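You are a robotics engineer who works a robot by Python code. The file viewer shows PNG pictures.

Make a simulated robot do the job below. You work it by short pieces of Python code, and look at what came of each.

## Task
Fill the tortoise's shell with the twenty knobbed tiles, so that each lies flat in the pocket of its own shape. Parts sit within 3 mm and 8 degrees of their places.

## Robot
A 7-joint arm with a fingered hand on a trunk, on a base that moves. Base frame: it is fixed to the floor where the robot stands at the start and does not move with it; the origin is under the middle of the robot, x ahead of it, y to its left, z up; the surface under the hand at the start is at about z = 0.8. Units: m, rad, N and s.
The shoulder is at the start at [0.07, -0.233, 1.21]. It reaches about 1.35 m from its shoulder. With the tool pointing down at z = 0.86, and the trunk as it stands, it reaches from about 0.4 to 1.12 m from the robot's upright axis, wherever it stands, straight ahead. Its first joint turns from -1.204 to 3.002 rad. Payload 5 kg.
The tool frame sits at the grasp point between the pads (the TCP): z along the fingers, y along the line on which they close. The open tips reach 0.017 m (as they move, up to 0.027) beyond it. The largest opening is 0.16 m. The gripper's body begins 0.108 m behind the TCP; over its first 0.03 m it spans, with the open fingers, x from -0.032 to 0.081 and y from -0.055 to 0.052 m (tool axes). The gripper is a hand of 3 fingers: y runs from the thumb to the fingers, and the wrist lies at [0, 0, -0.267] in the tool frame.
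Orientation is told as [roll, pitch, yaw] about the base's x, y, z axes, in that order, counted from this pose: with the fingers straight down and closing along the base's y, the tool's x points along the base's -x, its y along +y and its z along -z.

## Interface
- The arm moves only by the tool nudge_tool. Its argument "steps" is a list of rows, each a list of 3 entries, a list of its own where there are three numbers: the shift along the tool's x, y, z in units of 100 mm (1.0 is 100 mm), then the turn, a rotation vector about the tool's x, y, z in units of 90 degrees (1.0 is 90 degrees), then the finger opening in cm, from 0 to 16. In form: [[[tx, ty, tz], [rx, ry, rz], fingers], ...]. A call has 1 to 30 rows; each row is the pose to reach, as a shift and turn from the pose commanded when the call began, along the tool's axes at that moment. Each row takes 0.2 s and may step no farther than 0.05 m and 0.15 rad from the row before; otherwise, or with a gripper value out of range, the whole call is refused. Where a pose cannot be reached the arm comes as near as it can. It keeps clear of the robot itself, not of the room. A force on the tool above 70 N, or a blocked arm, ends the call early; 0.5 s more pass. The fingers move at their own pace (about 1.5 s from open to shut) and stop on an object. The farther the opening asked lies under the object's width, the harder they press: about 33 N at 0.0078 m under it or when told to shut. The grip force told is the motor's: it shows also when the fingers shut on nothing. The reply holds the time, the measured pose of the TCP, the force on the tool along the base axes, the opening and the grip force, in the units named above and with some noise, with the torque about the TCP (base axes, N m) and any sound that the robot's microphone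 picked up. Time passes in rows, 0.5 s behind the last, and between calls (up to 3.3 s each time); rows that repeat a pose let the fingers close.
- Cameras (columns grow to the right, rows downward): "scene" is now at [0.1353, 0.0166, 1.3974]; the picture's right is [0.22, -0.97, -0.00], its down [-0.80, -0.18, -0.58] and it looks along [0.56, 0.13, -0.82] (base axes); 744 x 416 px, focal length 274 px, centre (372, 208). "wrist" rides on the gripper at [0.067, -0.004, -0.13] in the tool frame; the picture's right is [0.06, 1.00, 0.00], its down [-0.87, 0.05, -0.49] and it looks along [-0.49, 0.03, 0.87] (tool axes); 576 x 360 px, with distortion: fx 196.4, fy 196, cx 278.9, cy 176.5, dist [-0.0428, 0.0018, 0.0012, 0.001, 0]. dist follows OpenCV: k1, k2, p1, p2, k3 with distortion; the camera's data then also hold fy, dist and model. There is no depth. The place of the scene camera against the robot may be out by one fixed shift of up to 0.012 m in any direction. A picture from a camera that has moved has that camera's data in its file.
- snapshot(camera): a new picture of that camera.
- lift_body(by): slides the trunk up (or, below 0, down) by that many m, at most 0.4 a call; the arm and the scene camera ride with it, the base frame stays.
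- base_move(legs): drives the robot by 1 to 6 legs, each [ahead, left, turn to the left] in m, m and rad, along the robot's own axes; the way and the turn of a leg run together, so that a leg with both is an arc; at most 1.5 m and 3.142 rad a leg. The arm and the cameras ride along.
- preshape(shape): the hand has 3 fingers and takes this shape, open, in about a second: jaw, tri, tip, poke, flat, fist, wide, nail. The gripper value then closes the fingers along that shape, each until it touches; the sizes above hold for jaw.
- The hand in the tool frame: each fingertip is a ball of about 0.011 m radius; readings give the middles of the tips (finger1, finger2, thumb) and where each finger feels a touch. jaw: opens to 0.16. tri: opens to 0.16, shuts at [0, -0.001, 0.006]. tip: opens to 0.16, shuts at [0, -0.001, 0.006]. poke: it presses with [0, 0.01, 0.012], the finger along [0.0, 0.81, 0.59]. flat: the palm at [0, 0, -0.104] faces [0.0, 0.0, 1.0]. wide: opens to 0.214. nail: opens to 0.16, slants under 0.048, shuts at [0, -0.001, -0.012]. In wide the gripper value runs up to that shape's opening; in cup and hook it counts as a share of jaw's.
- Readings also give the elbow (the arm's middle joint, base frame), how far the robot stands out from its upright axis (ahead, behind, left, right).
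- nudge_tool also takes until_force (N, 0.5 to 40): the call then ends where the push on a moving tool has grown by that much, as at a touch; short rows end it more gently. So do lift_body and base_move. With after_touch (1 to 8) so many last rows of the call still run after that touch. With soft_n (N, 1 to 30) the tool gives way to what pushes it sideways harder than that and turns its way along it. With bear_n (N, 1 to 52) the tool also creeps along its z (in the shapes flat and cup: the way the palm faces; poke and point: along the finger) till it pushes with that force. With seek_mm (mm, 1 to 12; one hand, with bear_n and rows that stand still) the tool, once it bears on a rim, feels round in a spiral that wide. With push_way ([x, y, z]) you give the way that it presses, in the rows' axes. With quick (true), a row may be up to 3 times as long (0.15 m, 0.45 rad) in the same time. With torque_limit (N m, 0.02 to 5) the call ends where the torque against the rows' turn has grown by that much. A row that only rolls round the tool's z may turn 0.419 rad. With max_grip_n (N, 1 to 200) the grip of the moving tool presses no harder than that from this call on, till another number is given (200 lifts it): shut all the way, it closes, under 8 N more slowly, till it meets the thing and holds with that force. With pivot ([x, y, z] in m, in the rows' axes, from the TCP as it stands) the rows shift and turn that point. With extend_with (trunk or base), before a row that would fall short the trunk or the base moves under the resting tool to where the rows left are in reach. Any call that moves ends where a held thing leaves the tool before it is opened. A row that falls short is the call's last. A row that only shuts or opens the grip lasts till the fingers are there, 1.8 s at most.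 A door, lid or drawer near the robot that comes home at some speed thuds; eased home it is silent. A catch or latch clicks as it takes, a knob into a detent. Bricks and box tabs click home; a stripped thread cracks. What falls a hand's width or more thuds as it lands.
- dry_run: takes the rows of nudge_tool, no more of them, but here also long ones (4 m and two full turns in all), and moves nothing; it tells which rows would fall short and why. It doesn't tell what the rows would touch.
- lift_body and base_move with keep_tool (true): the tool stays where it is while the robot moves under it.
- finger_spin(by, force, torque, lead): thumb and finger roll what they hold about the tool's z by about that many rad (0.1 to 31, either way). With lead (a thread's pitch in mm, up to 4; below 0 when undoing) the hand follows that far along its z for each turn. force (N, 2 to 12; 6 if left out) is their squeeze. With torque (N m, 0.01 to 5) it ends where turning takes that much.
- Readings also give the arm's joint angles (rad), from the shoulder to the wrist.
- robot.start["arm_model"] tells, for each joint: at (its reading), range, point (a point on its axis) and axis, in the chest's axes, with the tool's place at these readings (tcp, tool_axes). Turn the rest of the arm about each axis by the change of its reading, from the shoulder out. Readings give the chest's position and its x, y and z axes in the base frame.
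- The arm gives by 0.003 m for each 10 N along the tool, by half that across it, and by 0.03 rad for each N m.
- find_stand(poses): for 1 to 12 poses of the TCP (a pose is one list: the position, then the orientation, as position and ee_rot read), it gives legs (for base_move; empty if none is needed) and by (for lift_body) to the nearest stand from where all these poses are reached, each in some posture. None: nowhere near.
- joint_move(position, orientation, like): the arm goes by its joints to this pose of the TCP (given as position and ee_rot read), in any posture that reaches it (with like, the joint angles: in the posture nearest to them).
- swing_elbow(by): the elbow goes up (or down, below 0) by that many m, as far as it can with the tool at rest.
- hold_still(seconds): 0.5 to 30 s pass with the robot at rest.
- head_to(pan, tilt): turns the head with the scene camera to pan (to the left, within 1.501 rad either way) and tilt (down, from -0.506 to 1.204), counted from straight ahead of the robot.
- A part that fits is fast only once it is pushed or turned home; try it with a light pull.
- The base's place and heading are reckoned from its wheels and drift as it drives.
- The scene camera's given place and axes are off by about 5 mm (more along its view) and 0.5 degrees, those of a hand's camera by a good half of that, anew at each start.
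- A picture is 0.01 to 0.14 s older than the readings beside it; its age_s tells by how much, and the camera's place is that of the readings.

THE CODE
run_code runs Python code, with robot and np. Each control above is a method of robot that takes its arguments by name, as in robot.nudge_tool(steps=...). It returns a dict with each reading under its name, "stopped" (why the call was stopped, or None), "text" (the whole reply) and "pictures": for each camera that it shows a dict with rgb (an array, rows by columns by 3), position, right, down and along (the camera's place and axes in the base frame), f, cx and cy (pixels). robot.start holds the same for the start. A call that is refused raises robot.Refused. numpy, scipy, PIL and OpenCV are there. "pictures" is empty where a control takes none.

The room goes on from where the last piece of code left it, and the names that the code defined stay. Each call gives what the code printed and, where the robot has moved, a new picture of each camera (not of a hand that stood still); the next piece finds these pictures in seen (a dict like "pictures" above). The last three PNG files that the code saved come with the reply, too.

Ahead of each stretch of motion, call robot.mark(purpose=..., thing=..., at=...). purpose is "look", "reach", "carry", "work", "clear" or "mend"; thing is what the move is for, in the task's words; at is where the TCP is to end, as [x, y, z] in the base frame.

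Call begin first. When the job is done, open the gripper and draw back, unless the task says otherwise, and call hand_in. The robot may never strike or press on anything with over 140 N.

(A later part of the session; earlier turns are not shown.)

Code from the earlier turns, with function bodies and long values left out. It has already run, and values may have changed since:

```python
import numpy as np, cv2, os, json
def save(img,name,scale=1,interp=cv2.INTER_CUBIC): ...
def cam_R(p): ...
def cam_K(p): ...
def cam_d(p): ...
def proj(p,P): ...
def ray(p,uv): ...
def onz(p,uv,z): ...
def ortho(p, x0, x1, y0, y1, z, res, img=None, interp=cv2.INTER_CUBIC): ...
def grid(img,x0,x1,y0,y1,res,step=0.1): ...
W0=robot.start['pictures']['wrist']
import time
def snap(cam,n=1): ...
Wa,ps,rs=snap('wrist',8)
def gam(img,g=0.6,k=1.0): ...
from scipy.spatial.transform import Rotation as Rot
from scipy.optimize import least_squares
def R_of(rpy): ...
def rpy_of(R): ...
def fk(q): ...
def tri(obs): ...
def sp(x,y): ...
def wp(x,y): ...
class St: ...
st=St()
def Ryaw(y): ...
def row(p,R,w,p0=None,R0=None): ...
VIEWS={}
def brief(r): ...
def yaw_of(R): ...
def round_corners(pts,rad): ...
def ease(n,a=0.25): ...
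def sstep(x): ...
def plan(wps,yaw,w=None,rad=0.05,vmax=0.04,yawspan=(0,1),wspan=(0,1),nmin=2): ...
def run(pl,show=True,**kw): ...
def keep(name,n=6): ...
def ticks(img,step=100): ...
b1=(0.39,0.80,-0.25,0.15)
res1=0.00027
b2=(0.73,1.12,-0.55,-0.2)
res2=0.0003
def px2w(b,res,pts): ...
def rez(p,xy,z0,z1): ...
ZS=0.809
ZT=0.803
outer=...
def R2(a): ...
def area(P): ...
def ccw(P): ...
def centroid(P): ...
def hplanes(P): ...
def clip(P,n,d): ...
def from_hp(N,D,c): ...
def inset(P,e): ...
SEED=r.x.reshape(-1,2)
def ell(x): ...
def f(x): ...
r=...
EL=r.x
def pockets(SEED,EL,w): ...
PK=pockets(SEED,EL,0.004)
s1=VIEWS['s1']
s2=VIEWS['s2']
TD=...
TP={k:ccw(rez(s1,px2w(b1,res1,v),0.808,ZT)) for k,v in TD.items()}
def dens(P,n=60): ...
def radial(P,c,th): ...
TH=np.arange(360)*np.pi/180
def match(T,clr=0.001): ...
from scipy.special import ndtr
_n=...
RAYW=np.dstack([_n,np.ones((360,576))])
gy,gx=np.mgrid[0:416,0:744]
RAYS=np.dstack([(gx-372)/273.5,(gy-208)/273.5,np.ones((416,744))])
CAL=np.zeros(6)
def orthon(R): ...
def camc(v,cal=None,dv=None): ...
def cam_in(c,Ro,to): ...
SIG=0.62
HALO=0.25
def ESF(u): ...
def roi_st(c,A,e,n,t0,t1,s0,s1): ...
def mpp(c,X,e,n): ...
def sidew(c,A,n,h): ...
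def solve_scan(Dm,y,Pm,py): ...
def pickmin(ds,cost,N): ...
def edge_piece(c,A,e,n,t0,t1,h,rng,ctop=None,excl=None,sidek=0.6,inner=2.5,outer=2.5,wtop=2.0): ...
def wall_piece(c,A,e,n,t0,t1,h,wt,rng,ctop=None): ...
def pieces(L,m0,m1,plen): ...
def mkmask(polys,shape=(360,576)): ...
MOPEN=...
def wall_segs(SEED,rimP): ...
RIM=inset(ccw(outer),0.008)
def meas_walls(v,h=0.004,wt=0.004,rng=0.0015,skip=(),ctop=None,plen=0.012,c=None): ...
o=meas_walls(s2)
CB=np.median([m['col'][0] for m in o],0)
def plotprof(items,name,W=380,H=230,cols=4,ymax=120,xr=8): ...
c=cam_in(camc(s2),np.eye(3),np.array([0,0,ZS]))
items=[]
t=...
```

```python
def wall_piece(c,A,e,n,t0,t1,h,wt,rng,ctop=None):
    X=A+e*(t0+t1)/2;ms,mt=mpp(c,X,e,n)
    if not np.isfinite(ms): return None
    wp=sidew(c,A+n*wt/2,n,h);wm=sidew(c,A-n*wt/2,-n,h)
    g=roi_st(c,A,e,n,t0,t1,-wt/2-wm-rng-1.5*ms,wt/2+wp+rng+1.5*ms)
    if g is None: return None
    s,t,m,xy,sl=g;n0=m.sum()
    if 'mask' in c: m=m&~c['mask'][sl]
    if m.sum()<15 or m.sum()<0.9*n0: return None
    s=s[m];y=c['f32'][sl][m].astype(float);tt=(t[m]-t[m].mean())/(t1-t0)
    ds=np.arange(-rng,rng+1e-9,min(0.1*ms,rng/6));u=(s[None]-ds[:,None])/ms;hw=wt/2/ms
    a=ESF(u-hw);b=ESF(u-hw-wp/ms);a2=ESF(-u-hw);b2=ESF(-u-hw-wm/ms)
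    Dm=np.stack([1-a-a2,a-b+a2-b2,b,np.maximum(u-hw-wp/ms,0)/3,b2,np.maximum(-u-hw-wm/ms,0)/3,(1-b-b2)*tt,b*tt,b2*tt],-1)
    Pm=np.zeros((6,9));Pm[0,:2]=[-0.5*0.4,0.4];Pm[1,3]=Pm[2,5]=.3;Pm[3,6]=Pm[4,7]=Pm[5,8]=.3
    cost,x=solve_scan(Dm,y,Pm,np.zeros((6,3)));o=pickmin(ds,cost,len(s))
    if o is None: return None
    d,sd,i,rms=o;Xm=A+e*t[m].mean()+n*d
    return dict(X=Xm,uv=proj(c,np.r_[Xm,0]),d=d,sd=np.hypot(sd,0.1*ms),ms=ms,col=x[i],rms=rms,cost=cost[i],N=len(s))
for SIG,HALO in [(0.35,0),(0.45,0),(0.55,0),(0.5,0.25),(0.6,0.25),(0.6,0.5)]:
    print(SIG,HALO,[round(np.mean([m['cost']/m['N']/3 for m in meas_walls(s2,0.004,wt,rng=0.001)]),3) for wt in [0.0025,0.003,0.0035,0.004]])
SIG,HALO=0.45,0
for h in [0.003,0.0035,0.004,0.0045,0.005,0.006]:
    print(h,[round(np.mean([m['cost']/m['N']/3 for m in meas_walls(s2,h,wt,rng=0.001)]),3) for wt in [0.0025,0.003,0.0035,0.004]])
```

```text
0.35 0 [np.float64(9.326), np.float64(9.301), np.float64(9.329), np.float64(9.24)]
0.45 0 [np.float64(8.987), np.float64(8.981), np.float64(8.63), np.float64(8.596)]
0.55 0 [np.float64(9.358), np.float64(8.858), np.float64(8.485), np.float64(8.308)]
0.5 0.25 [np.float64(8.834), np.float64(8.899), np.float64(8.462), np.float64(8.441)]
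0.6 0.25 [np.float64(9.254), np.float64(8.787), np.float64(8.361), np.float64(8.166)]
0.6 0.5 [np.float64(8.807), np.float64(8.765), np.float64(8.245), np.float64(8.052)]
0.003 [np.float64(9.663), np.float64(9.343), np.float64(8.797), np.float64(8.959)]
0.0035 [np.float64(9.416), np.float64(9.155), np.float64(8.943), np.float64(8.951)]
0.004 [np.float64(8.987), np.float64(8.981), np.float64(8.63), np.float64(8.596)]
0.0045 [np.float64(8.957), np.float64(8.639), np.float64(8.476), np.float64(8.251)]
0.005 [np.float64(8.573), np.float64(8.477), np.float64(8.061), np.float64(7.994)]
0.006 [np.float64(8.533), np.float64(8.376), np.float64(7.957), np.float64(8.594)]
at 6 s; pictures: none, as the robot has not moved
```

```python
SIG,HALO=0.55,0.25
class M: pass
M.OUT=ccw(outer).copy();M.RW=0.008;M.WT=0.0037;M.IW=0.0033;M.IR=0.0093;M.HP=0.005;M.HT=0.008;M.HS=0.014;M.KR=0.0065;M.KH=0.018
def cell_edges(k,iw,ir,SEED_=None,OUT=None):
    S=SEED if SEED_ is None else SEED_;OUT=M.OUT if OUT is None else OUT
    n,d=hplanes(OUT);N=list(n);D=list(d-ir);lab=[('r',j) for j in range(len(n))]
    for j in range(1,21):
        if j!=k: nn=S[j-1]-S[k-1];nn=nn/np.linalg.norm(nn);N.append(nn);D.append(nn@(S[j-1]+S[k-1])/2-iw);lab.append(('w',k,j))
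    N=np.array(N);D=np.array(D);P=from_hp(N,D,S[k-1]);E=[]
    for i in range(len(P)):
        A,B=P[i],P[(i+1)%len(P)];j=np.argmin(np.abs(N@A-D)+np.abs(N@B-D));E.append((lab[j],A,B,N[j]))
    return P,E
def tile_poly(k): return cell_edges(k,M.IW,M.IR)
def pocket_poly(k): return cell_edges(k,M.WT/2,M.RW)
C0={k:centroid(tile_poly(k)[0]) for k in range(1,21)}
TILE={}
for nm,T in TP.items():
    c_,k,s,_=match(T)[0];TILE[nm]=dict(k=k,xy=centroid(T),th=-np.radians(s),knob=np.zeros(2))
def Rz(a): return Rot.from_rotvec([0,0,a]).as_matrix()
def tile_frame(T): return Rz(T['th']),np.r_[T['xy'],T.get('z',ZT)]
def seg_dist(xy,A,B):
    e=B-A;t=np.clip(((xy-A)@e)/max(e@e,1e-12),0,1);return np.linalg.norm(xy-A-t[...,None]*e,axis=-1)
def meas_tile(cw,k,Ro,to,knob=(0,0),rng=0.002,plen=0.011,sel=None,ctop=None,outer=2.0):
    c=cam_in(cw,Ro,to);P,E=tile_poly(k);P=P-C0[k];N,D=hplanes(P);cp=c['position']
    kb=np.array(knob,float);kt=cp[:2]+(kb-cp[:2])*cp[2]/(cp[2]-M.KH)
    o=[]
    for i,(lab,A,B,n) in enumerate(E):
        A=A-C0[k];B=B-C0[k];L=np.linalg.norm(B-A);e=(B-A)/max(L,1e-9)
        if L<0.006: continue
        ms,mt=mpp(c,(A+B)/2,e,n)
        if not np.isfinite(ms): continue
        oth=np.arange(len(E))!=i
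        def excl(xy,s): return (seg_dist(xy,kb,kt)<M.KR*1.1+1.3*ms+rng/2)|(((xy-np.maximum(s,0)[...,None]*n)@N[oth].T-D[oth]+ (N[oth]@n<0.85)*ms*0.8).max(-1)>0)
        sh=e@(cp[:2]-A)*M.HT/(cp[2]+M.HT) if sidew(c,A,n,M.HT)>0.5*ms else 0
        mg=max(1.2*mt,0.001)+rng/2
        for t0,t1 in pieces(L,mg+max(sh,0),mg+max(-sh,0),max(plen,7*mt)):
            m=edge_piece(c,A,e,n,t0,t1,M.HT,rng,ctop=ctop,excl=excl,inner=2.0,outer=outer)
            if m: m.update(lab=lab,n=n,A=A);o.append(m)
    return o
def meas_shell(cw,rng=0.0012,filled=(),plen=0.012):
    c=cam_in(cw,np.eye(3),np.array([0,0,ZS]));o=[];rim=inset(M.OUT,M.RW)
    for key,(A,B,n) in wall_segs(SEED,rim).items():
        if key[0] in filled or key[1] in filled: continue
        L=np.linalg.norm(B-A);e=(B-A)/L
        for t0,t1 in pieces(L,0.005,0.005,plen):
            m=wall_piece(c,A,e,n,t0,t1,M.HP,M.WT,rng)
            if m: m.update(lab=('w',)+key,kind='wall',n=n);o.append(m)
    N,D=hplanes(M.OUT)
    for j in range(16):
        A,B=M.OUT[j],M.OUT[(j+1)%16];L=np.linalg.norm(B-A);e=(B-A)/L
        for t0,t1 in pieces(L,0.004,0.004,plen):
            m=edge_piece(c,A,e,N[j],t0,t1,M.HS,rng,sidek=0.7,inner=1.5,outer=1.5)
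            if m and m['w']<0.0004 and not(m['col'][2][1]>1.18*m['col'][2][2]): m.update(lab=('r',j),kind='out',n=N[j]);o.append(m)
    for k in range(1,21):
        if k in filled: continue
        for lab,A,B,n in pocket_poly(k)[1]:
            if lab[0]!='r': continue
            L=np.linalg.norm(B-A);e=(B-A)/max(L,1e-9)
            for t0,t1 in pieces(L,0.003,0.003,plen):
                m=edge_piece(c,A,e,-n,t0,t1,M.HP,rng,sidek=0.5,inner=1.5,outer=1.5)
                if m: m.update(lab=lab,kind='in',n=-n);o.append(m)
    return o
def draw_poly(im,c,P3,col,sc,off=(0,0),closed=True):
    Q=np.r_[P3,P3[:1]] if closed else P3
    Q=np.concatenate([np.linspace(a,b,6) for a,b in zip(Q[:-1],Q[1:])]);uv=proj(c,Q)
    if np.isfinite(uv).all() and np.abs(uv).max()<3000: cv2.polylines(im,[np.round(((uv-off+.5)*sc-.5)*8).astype(np.int32)],False,col,1,cv2.LINE_AA,3)
def tile3(k,Ro,to,dz=0):
    P=tile_poly(k)[0]-C0[k];return np.c_[P,np.full(len(P),dz)]@Ro.T+to
def circ3(xy,r,z): t=np.linspace(0,2*np.pi,16,endpoint=False);return np.c_[xy[0]+r*np.cos(t),xy[1]+r*np.sin(t),np.full(16,z)]
def overlay(v,name,box=None,sc=3,tiles=True,shell=True,meas=(),extra=(),c=None,g=1.4):
    c=camc(v) if c is None else c;H,W=v['f32'].shape[:2];x0,y0,x1,y1=box or (0,0,W,H)
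    im=gam(np.clip(cv2.resize(v['f32'][y0:y1,x0:x1],None,fx=sc,fy=sc,interpolation=cv2.INTER_CUBIC),0,255),0.7,g);off=np.array([x0,y0])
    if shell:
        for k in range(1,21):
            P=pocket_poly(k)[0];draw_poly(im,c,np.c_[P,np.full(len(P),ZS)],(255,255,0),sc,off)
        draw_poly(im,c,np.c_[M.OUT,np.full(16,ZS)],(255,255,0),sc,off)
    if tiles:
        for nm,T in TILE.items():
            if T.get('held'): continue
            Ro,to=tile_frame(T);draw_poly(im,c,tile3(T['k'],Ro,to),(255,0,255),sc,off);draw_poly(im,c,circ3(T['knob'],M.KR,M.KH)@Ro.T+to,(255,0,0),sc,off)
    for P3,col in extra: draw_poly(im,c,P3,col,sc,off)
    for m in meas: cv2.circle(im,tuple(np.round(((m['uv']-off+.5)*sc-.5)*8).astype(int).tolist()),16,(0,255,255) if m.get('ok',1) else (255,0,0),-1,cv2.LINE_AA,3)
    if name: save(im,name)
    return im
OBS={}
def observe(vn,tiles=None,shell=True,rng=0.002,filled=(),maxms=0.0028):
    v=VIEWS[vn];cw=camc(v);o=[]
    if shell:
        for m in meas_shell(cw,rng*0.75,filled): m['obj']='shell';o.append(m)
    for nm in (TILE if tiles is None else tiles):
        T=TILE[nm]
        for m in meas_tile(cw,T['k'],*tile_frame(T),knob=T['knob'],rng=rng): m.update(obj=nm,kind='tile');o.append(m)
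    o=[m for m in o if m['ms']<maxms and m['sd']<0.6*m['ms']]
    OBS[vn]=o;return o
def bundle(vns,fit_shell=True,fit_cal=True,dvp=(0.0004,0.00015),verbose=True):
    global SEED,ZS,ZT,CAL
    obs=[(i,m) for i,vn in enumerate(vns) for m in OBS[vn]]
    tn=sorted({m['obj'] for _,m in obs if m['obj']!='shell'});ti={n:i for i,n in enumerate(tn)}
    vi=np.array([i for i,_ in obs]);uv=np.array([m['uv'] for _,m in obs]);sd=np.array([np.hypot(m['sd'],0.00008) for _,m in obs])
    rc=np.c_[cv2.undistortPointsIter(uv.reshape(-1,1,2),cam_K(W0),cam_d(W0),None,None,(3,50,1e-9)).reshape(-1,2),np.ones(len(uv))]
    isT=np.array([m['obj']!='shell' for _,m in obs]);tix=np.array([ti.get(m['obj'],0) for _,m in obs]);isW=np.array([m['lab'][0]=='w' for _,m in obs])
    la=np.array([m['lab'][1]-(m['lab'][0]=='w') for _,m in obs]);lb=np.array([m['lab'][2]-1 if m['lab'][0]=='w' else 0 for _,m in obs]);isIn=np.array([m['kind']=='in' for _,m in obs])
    c0=np.array([C0[TILE[n]['k']] for n in tn]) if tn else np.zeros((1,2))
    Rg=np.array([orthon(cam_R(VIEWS[n])) for n in vns]);pg=np.array([VIEWS[n]['position'] for n in vns])
    tp0=np.array([np.r_[TILE[n].get('xy0',TILE[n]['xy']),TILE[n].get('th0',TILE[n]['th'])] for n in tn]).ravel()
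    x0=np.r_[SEED.ravel(),M.OUT.ravel(),M.RW,M.IW,M.IR,ZS,ZT,CAL,tp0,np.concatenate([VIEWS[n].get('dv',np.zeros(6)) for n in vns])];nt=len(tn)
    xp=x0.copy();xp[77:83]=0 if fit_cal else CAL;xp[83+3*nt:]=0
    sp_=np.r_[np.full(72,0.004),0.002,0.002,0.002,0.01,0.01,[0.005]*3,[0.003]*3,np.tile([0.01,0.01,0.2],nt),np.concatenate([VIEWS[n].get('dvp',np.repeat(dvp,3)) for n in vns])]
    free=np.ones(len(x0),bool)
    if not fit_shell: free[:77]=False
    if not fit_cal: free[77:83]=False
    def res(x):
        S=x[:40].reshape(-1,2);O=x[40:72].reshape(-1,2);RW,IW,IR,zs,zt=x[72:77];tp=x[83:83+3*nt].reshape(-1,3) if nt else np.zeros((1,3));dv=x[83+3*nt:].reshape(-1,6)+x[77:83]
        R=Rot.from_rotvec(dv[:,:3]).as_matrix()@Rg;pc=pg+np.einsum('vji,vj->vi',Rg,dv[:,3:])
        d=np.einsum('nj,nji->ni',rc,R[vi]);z=np.where(isT,zt,zs);X=pc[vi,:2]+d[:,:2]*((z-pc[vi,2])/d[:,2])[:,None]
        q=X-tp[tix,:2];cs,sn=np.cos(tp[tix,2]),np.sin(tp[tix,2]);Xt=np.c_[cs*q[:,0]+sn*q[:,1],-sn*q[:,0]+cs*q[:,1]]+c0[tix];X=np.where(isT[:,None],Xt,X)
        nw=S[lb]-S[la];nw/=np.linalg.norm(nw,axis=1,keepdims=True)+1e-12;rw=((X-(S[la]+S[lb])/2)*nw).sum(1)+isT*IW
        N,D=hplanes(O);k=np.minimum(la,15);rr=(X*N[k]).sum(1)-D[k]+np.where(isT,IR,isIn*RW)
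        return np.where(isW,rw,rr)
    x=x0.copy()
    for it in range(8):
        r=res(x)/sd;w=1/(1+(r/2.0)**2) if it>0 else 1/(1+(r/6)**2)
        if it in (0,1,4):
            Jm=np.zeros((len(r),free.sum()))
            for c_,j in enumerate(np.where(free)[0]): xx=x.copy();xx[j]+=1e-6;Jm[:,c_]=(res(xx)/sd-r)/1e-6
        H=Jm.T@(Jm*w[:,None])+np.diag(1/sp_[free]**2);g=Jm.T@(w*r)+(x-xp)[free]/sp_[free]**2
        x[free]-=np.linalg.solve(H,g)
    r=res(x);sg=np.zeros(len(x));sg[free]=np.sqrt(np.diag(np.linalg.inv(H)))
    SEED=x[:40].reshape(-1,2).copy();M.OUT=x[40:72].reshape(-1,2).copy();M.RW,M.IW,M.IR,ZS,ZT=x[72:77];CAL=x[77:83].copy()
    for n,t in zip(tn,x[83:83+3*nt].reshape(-1,3)):
        if 'xy0' in TILE[n]: TILE[n]['xy0']=t[:2].copy();TILE[n]['th0']=t[2]
        else: TILE[n]['xy']=t[:2].copy();TILE[n]['th']=t[2]
    for n,d in zip(vns,x[83+3*nt:].reshape(-1,6)): VIEWS[n]['dv']=d.copy()
    for (i,m),ri,s in zip(obs,r,sd): m['res']=ri;m['ok']=abs(ri)<3*s
    if verbose:
        print('RW IW IR ZS ZT',(x[72:77]*1000).round(2),'+-',(sg[72:77]*1000).round(2));print('CAL',(CAL*1000).round(2),'+-',(sg[77:83]*1000).round(2))
        for i,n in enumerate(vns):
            print(n,'n',(vi==i).sum(),'mad mm shell/tile',[round(float(np.median(np.abs(r[(vi==i)&(isT==b)])))*1480,2) if ((vi==i)&(isT==b)).any() else None for b in (0,1)],'dv',(VIEWS[n]['dv']*1000).round(2))
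    return r
VIS={'s1':[n for n in TILE if n not in('g3','o4')],'s2':['t1','t2','t3','y1','g3','o4']}
for rng in [0.0025,0.0018,0.0013]:
    for vn in VIS: observe(vn,VIS[vn],rng=rng)
    r=bundle(['s1','s2'])
overlay(s2,'a.png',(50,0,576,260),3,meas=OBS['s2']);overlay(s1,'b.png',(150,0,420,280),5,meas=OBS['s1'])
```

```text
RW IW IR ZS ZT [  8.57   3.19   9.61 810.92 802.63] +- [0.06 0.07 0.16 2.81 2.78]
CAL [ 2.47  3.54 -0.98  0.51  0.08  0.16] +- [1.45 1.28 1.41 0.75 1.5  2.44]
s1 n 128 mad mm shell/tile [0.68, 0.21] dv [ 0.05 -0.06  0.48 -0.02 -0.01 -0.01]
s2 n 193 mad mm shell/tile [0.08, 0.1] dv [-0.04  0.09 -0.48  0.02  0.01  0.01]
RW IW IR ZS ZT [  8.54   3.2    9.55 811.16 802.9 ] +- [0.06 0.06 0.15 2.8  2.77]
CAL [ 2.16  4.17 -1.46  0.62  0.43  0.28] +- [1.37 1.2  1.37 0.73 1.5  2.44]
s1 n 127 mad mm shell/tile [0.54, 0.16] dv [ 0.13 -0.05  0.59 -0.02  0.01 -0.02]
s2 n 207 mad mm shell/tile [0.09, 0.13] dv [-0.11  0.07 -0.6   0.02 -0.01  0.02]
RW IW IR ZS ZT [  8.54   3.19   9.6  810.93 803.02] +- [0.06 0.06 0.14 2.8  2.77]
CAL [ 1.62  3.92 -1.94  0.52  0.62  0.35] +- [1.3  1.12 1.34 0.72 1.49 2.44]
s1 n 128 mad mm shell/tile [0.44, 0.19] dv [ 0.17 -0.06  0.56 -0.03  0.03 -0.04]
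s2 n 213 mad mm shell/tile [0.09, 0.14] dv [-0.16  0.08 -0.57  0.03 -0.03  0.04]
at 6 s; pictures: a.png, b.png
```

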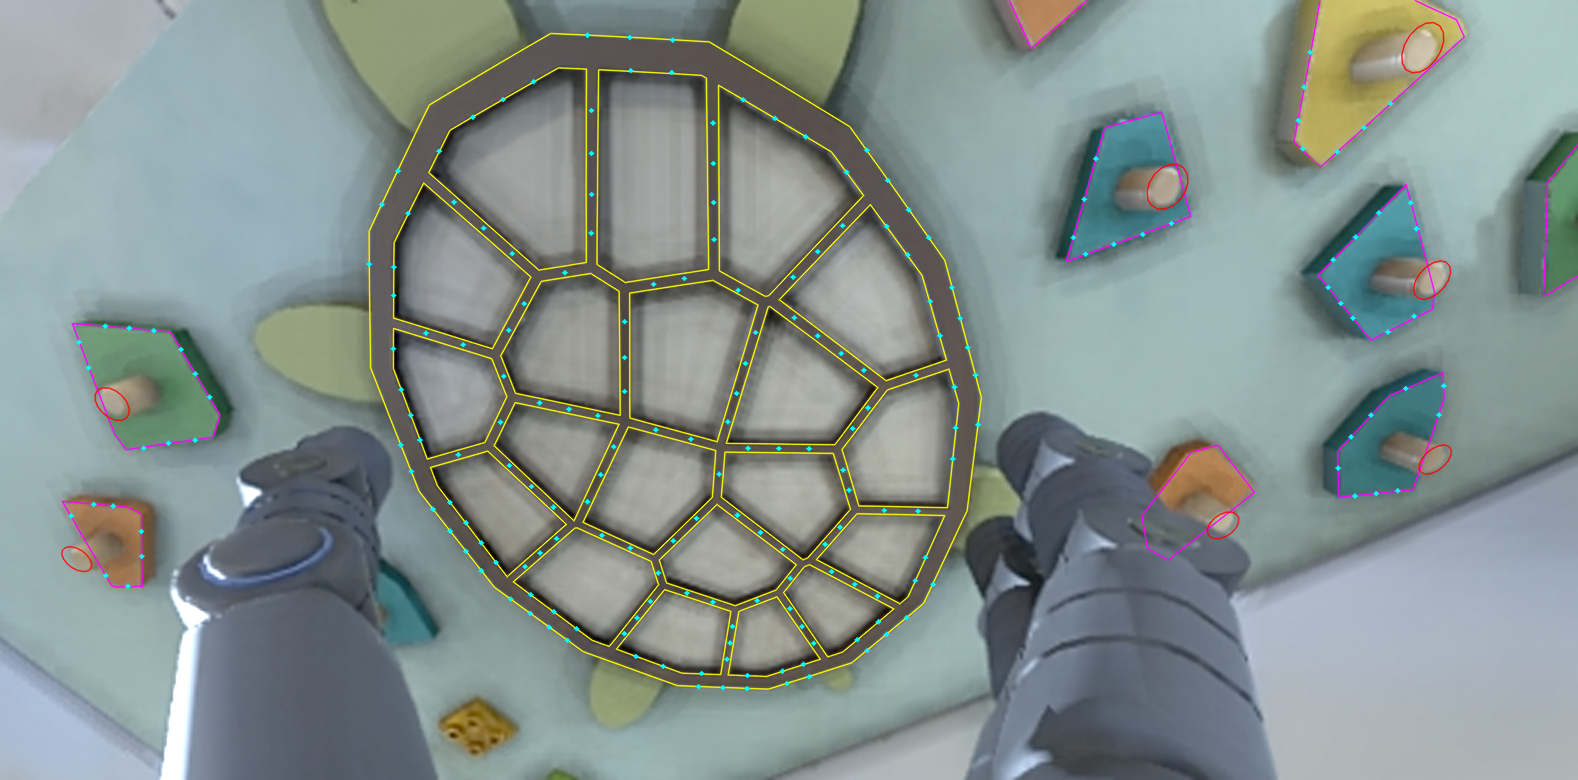

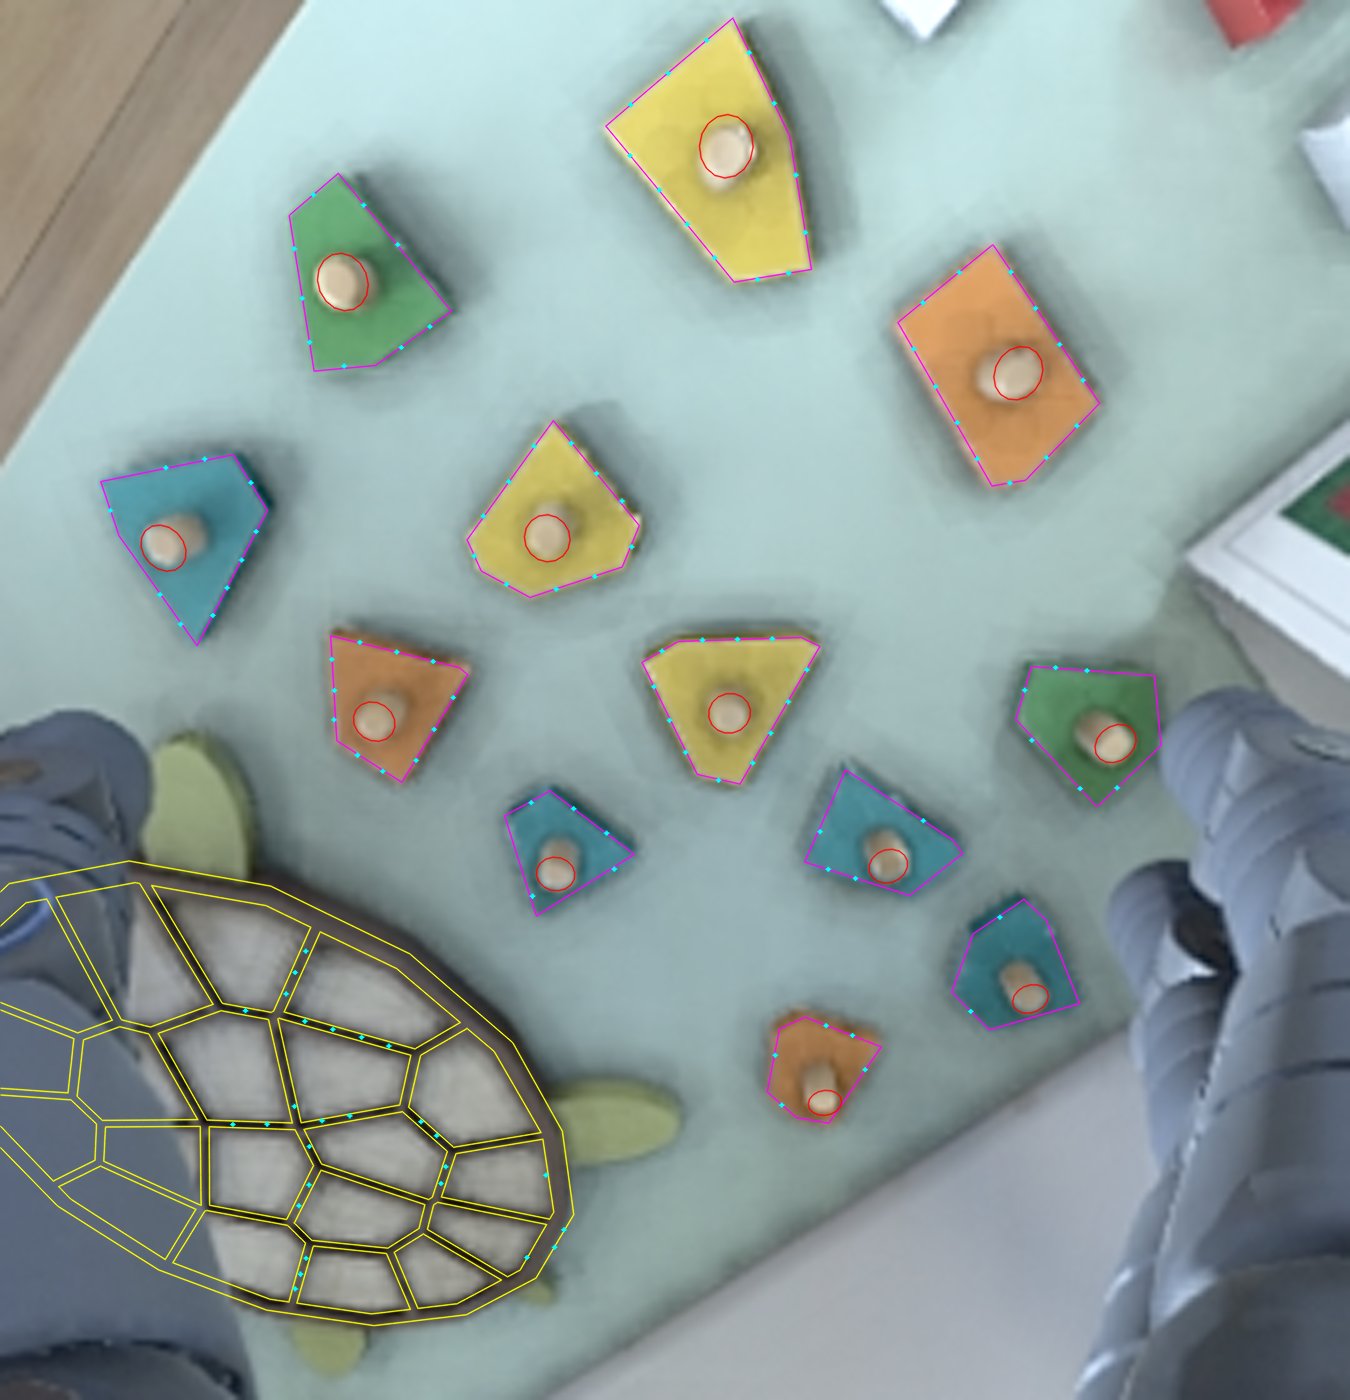

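```python
robot.mark(purpose='reach',thing='green tile beyond the tortoise',at=[0.783,-0.442,0.82])
r=robot.preshape(shape='tri'); st.last=r; print(r['text'])
```

```text
clock: 6.9
position: [0.7416, -0.2272, 0.9018]
ee_rot: [0.0, 0.001, 0.148]
wrist_force: [1.6, 0.0, -0.1]
moment: [0.03, 0.01, 0.0]
width: 0.16
grasp_force: 0.1
shape: tri
fingertips: [[0.0147, 0.0899, 0.0057], [-0.0147, 0.0897, 0.0057], [0.0003, -0.0911, 0.0048]]
joint angles: [2.094, 0.628, -2.222, 1.902, -1.134, 0.29, 1.051]
elbow: [0.4895, -0.5406, 1.4215]
trunk travel left (down, up): [-0.6, 0.34]
robot x, y, heading: [0.0035, -0.0002, -0.003]
stands out: [0.799, 0.28, 0.28, 0.641]
chest position: [0.0048, -0.0048, 1.2085]
chest axes: [[1.0, 0.0, -0.0046], [0.0, 1.0, 0.0038], [0.0046, -0.0038, 1.0]]
head pan, tilt: [0.227, 0.953]
at 7 s; pictures: scene, wrist
```

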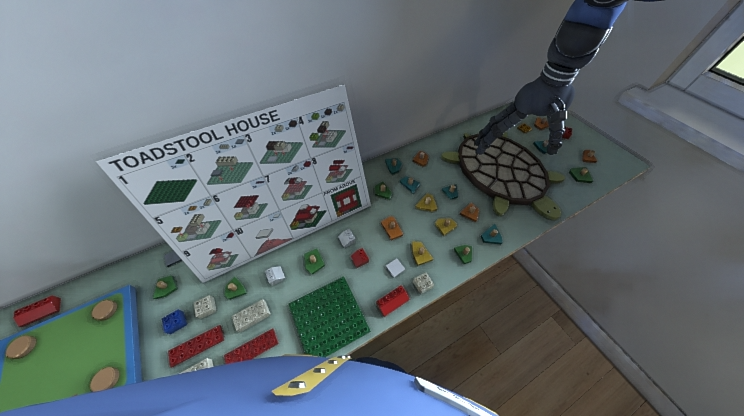

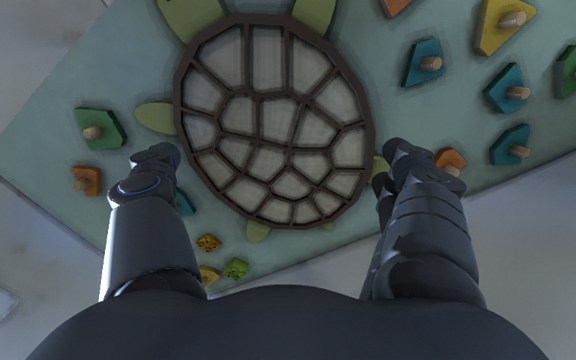

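```python
T=TILE['g3'];print(T)
pl=plan([(T['xy'][0]-0.004,T['xy'][1]+0.02,0.895),(T['xy'][0],T['xy'][1],0.858)],-0.1,w=2.4,wspan=(0,0.6),vmax=0.035)
print(len(pl));r=run(pl);print(r['fingertips'])
p=keep('g3h',8)
overlay(p,'a.png',None,3)
```

```text
{'k': 3, 'xy': array([ 0.78291843, -0.44206817]), 'th': np.float64(-0.8503177489028848), 'knob': array([0., 0.])}
9
stopped: None | clock: 9.1 | position: [0.7828, -0.4399, 0.8571] | ee_rot: [0.006, 0.006, -0.094] | wrist_force: [0.4, 0.7, -0.7] | width: 0.0325 | grasp_force: 7.1 | joint angles: [2.026, 0.867, -2.258, 1.693, -1.208, 0.246, 0.864] | elbow: [0.4247, -0.6427, 1.3594]
[[0.0154, 0.0244, 0.0057], [-0.0154, 0.0231, 0.0061], [0.0003, -0.0321, 0.0047]]
at 9 s; pictures: scene, wrist, a.png
```

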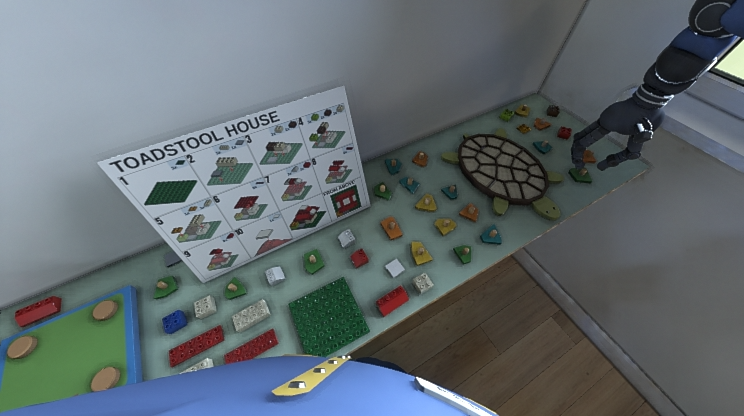

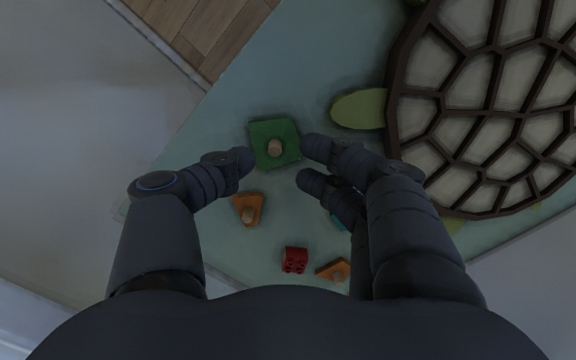

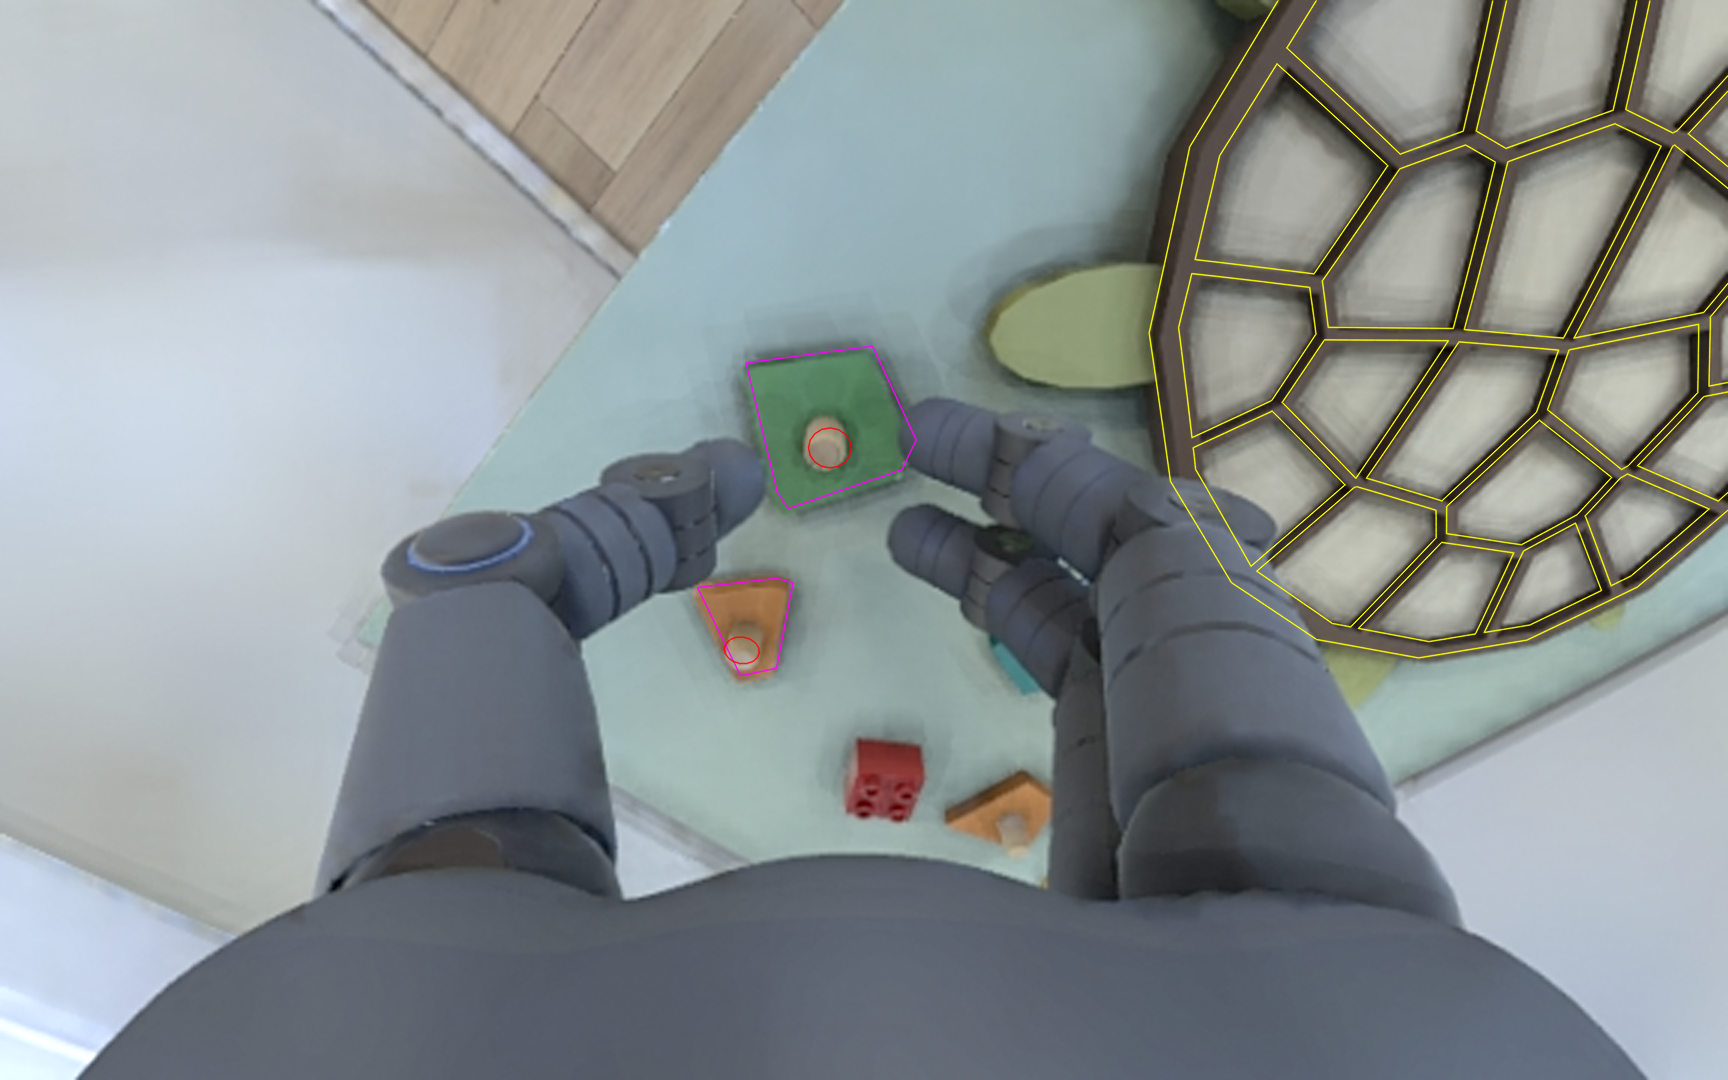

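```python
old=VIEWS['g3h']
p,ps,rs=snap('wrist',8)
print(old['position'],old['along']);print([(q['position'].tolist(),q['age_s']) for q in ps]);print(p['along'],rs[-1])if 0 else None
print({k:v for k,v in rs[-1].items() if k!='pictures'})
print([q['rgb'].mean().round(1) for q in ps])
save(gam(np.clip(p['f32'][100:240,180:400],0,255),0.7,1.6),'a.png',7)
save(gam(np.clip(old['f32'][100:240,180:400],0,255),0.7,1.6),'b.png',7)
```

```text
[ 0.7164 -0.438   0.9895] [ 0.4892 -0.0119 -0.8721]
[([0.7164, -0.438, 0.9895], 0.105), ([0.7164, -0.438, 0.9895], 0.105), ([0.7164, -0.438, 0.9895], 0.105), ([0.7164, -0.438, 0.9895], 0.105), ([0.7164, -0.438, 0.9895], 0.105), ([0.7164, -0.438, 0.9895], 0.105), ([0.7164, -0.438, 0.9895], 0.105), ([0.7164, -0.438, 0.9895], 0.105)]
{'stopped': None, 'text': 'taken', 'taken': ''}
[np.float64(69.6), np.float64(77.0), np.float64(69.9), np.float64(70.3), np.float64(70.2), np.float64(75.1), np.float64(71.5), np.float64(69.8)]
at 9 s; pictures: a.png, b.png
```

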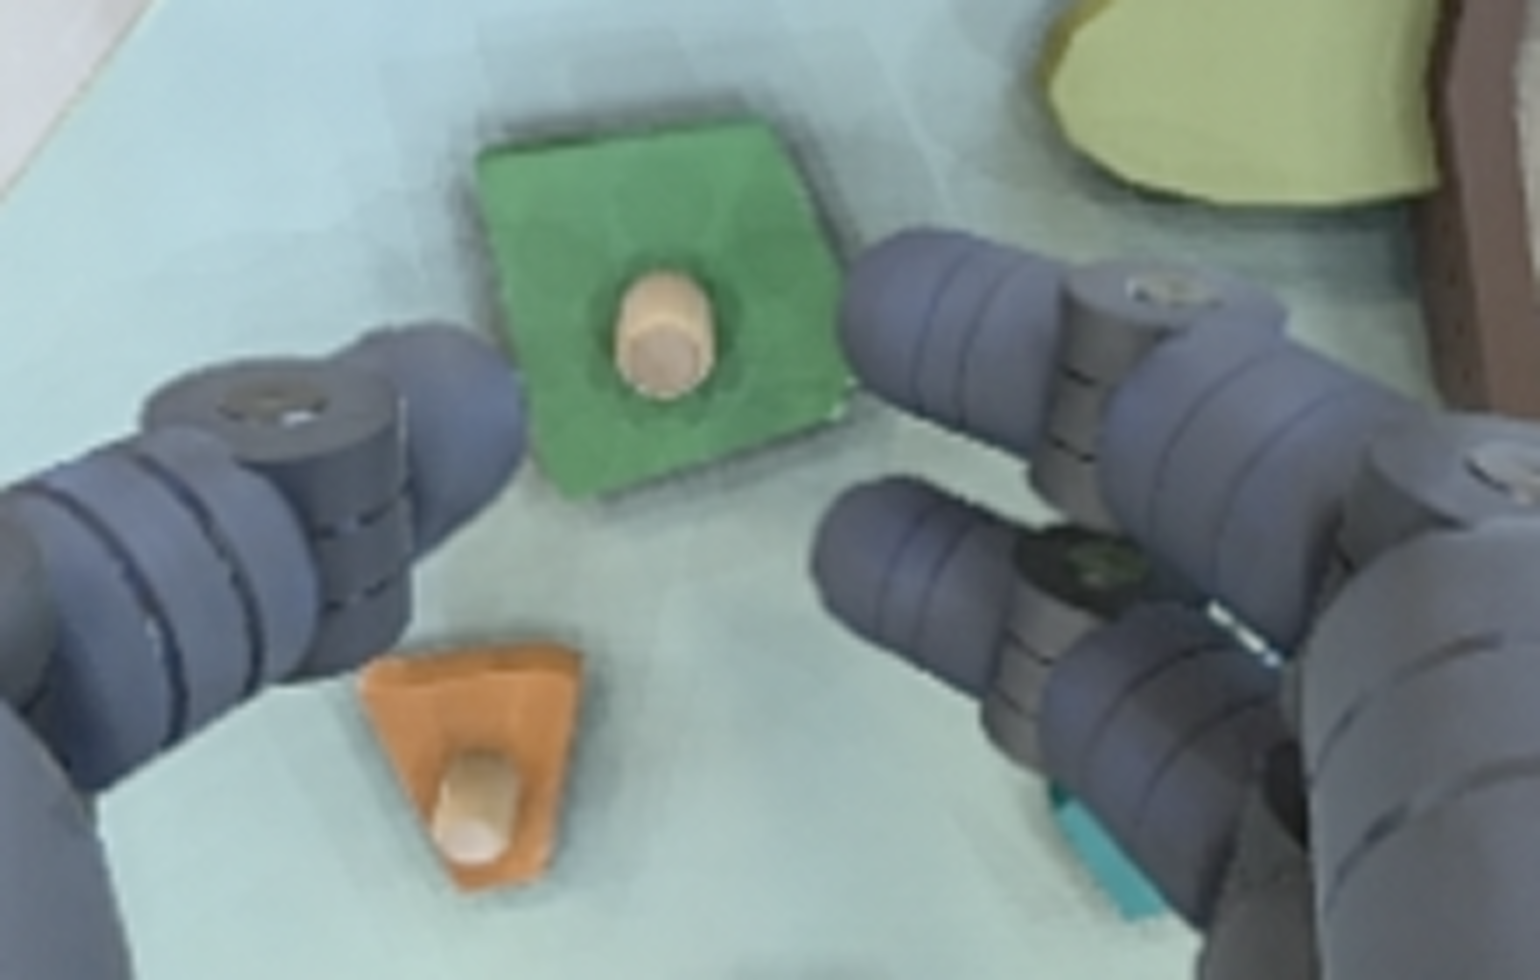

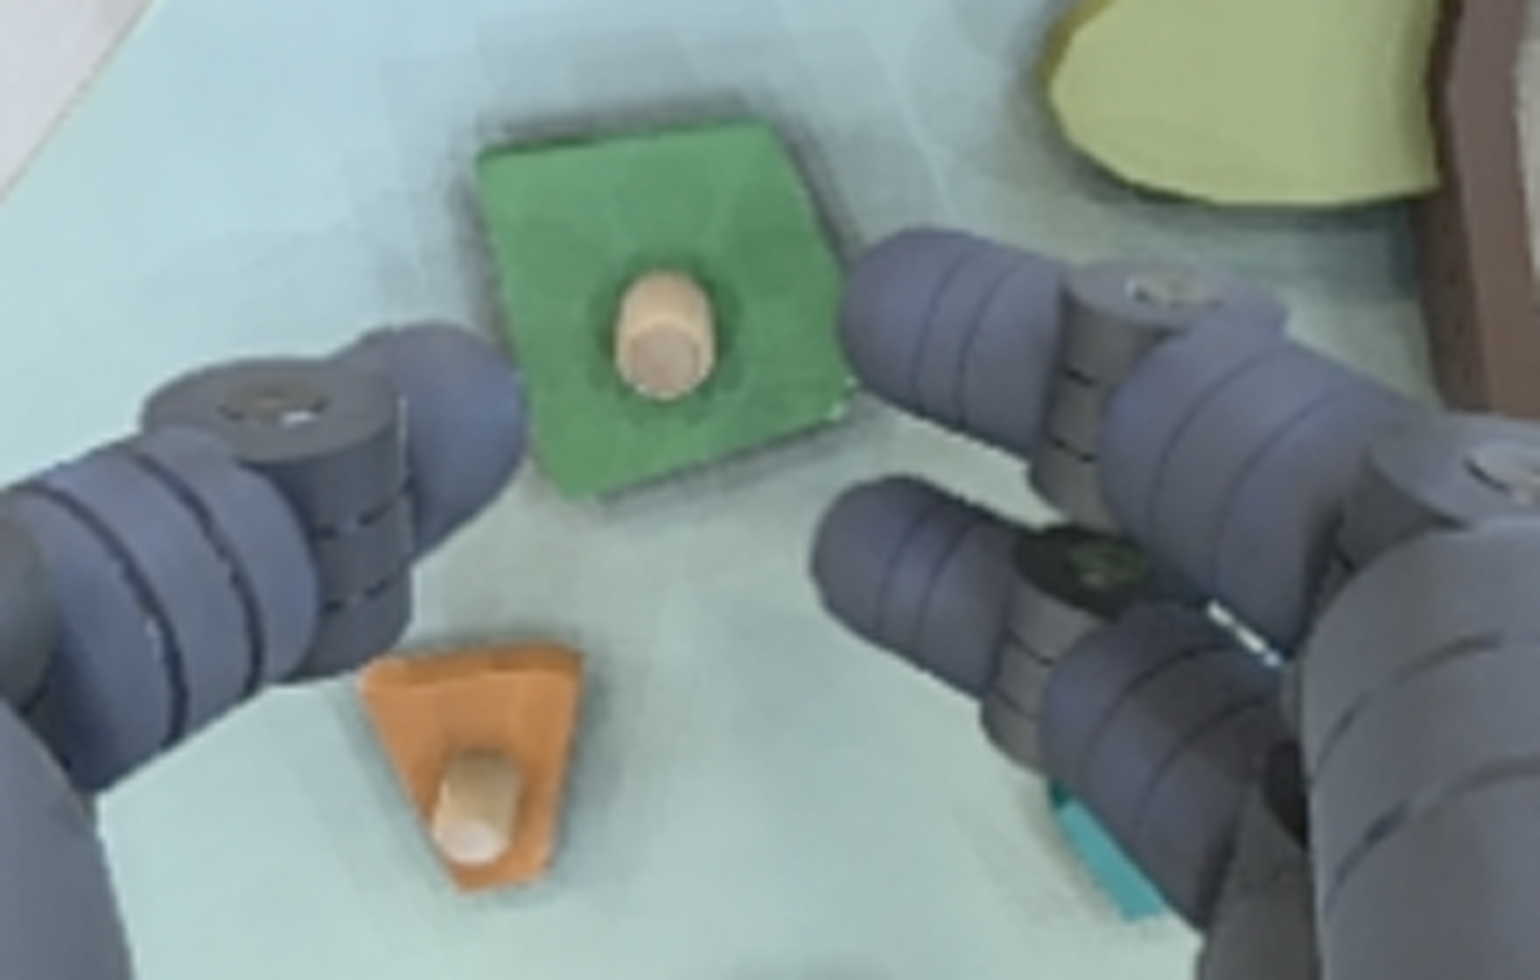

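```python
# given mount, averaged over the readings so far
def mount_est(items):
    Rs=[];ps=[]
    for v,rd in items:
        Rt=R_of(rd['ee_rot']);Rs.append(orthon(cam_R(v))@Rt);ps.append((v,rd))
    Rm=orthon(np.mean(Rs,0))
    t=np.array([ (orthon(cam_R(v)).T@Rm).T@(v['position']-np.array(rd['position'])) for v,rd in ps])
    return Rm,t.mean(0),t.std(0)
its=[(W0,robot.start)]+[(VIEWS[k],VIEWS[k]['read']) for k in('s1','s2','g3h')]+[(VIEWS['s2'],st.last)][:0]
MR,MT,sd_=mount_est(its);print(MR.round(4),MT,sd_)
def toolpose(v):
    R=orthon(cam_R(v)).T@MR;return R,v['position']-R@MT
def cam_tool(cal=None):
    v=dict(position=MT,right=MR[0],down=MR[1],along=MR[2],f=W0['f'],fy=W0['fy'],cx=W0['cx'],cy=W0['cy'],dist=W0['dist']);return camc(v,cal)
for k in('s1','s2','g3h'): R,t=toolpose(VIEWS[k]);print(k,t.round(4),rpy_of(R).round(4))
ct=cam_tool()
def onx(c,uv,x): d=ray(c,np.array(uv,float));return c['position']+d*(x-c['position'][0])/d[0]
for n,uv,x in [('f1 dist',(346.4,141.0),0.026),('th dist',(218.4,157.1),0.012),('th mid',(155.3,180.3),0.014),('f1 mid',(399.7,165.3),0.028),('f2 dist',(180+1100/7-.4,100+565/7-.4),-0.005)]:
    print(n,onx(ct,uv,x).round(4))
def sph_outline(c,X,r,n=40):
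    d=X-c['position'];L=np.linalg.norm(d);d/=L;a=np.cross(d,[0,1,0]);a/=np.linalg.norm(a);b=np.cross(d,a);t=np.linspace(0,2*np.pi,n,endpoint=False)
    return X-d*r*r/L+r*np.sqrt(1-r*r/L/L)*(np.cos(t)[:,None]*a+np.sin(t)[:,None]*b)
v=VIEWS['g3h'];ft=np.array(v['read']['fingertips'])
overlay(v,'a.png',(180,100,400,240),7,False,False,c=ct,extra=[(sph_outline(ct,f_,r_),(255,255,0)) for f_,r_ in zip(ft,[0.01,0.01,0.011])],g=1.7)
v=VIEWS['s2'];ft=np.array(v['read']['fingertips'])
overlay(v,'b.png',(120,110,450,230),5,False,False,c=ct,extra=[(sph_outline(ct,f_,r_),(255,255,0)) for f_,r_ in zip(ft,[0.01,0.01,0.011])],g=1.7)
```

```text
[[ 6.270e-02  9.980e-01  8.000e-04]
 [-8.688e-01  5.490e-02 -4.921e-01]
 [-4.912e-01  3.010e-02  8.705e-01]] [ 0.06679259 -0.00336983 -0.13011606] [0.0004022  0.00045387 0.00125759]
s1 [ 0.5447 -0.059   0.9807] [ 0.0054 -0.0004 -0.0961]
s2 [ 0.7415 -0.2272  0.9009] [0.0035 0.0051 0.1477]
g3h [ 0.7828 -0.4403  0.8592] [ 0.0049  0.0035 -0.0948]
f1 dist [ 0.026   0.0434 -0.0074]
th dist [ 0.012  -0.0395 -0.0131]
th mid [ 0.014  -0.0612 -0.0484]
f1 mid [ 0.028   0.058  -0.0454]
f2 dist [-0.005   0.0437 -0.0057]
at 9 s; pictures: a.png, b.png
```

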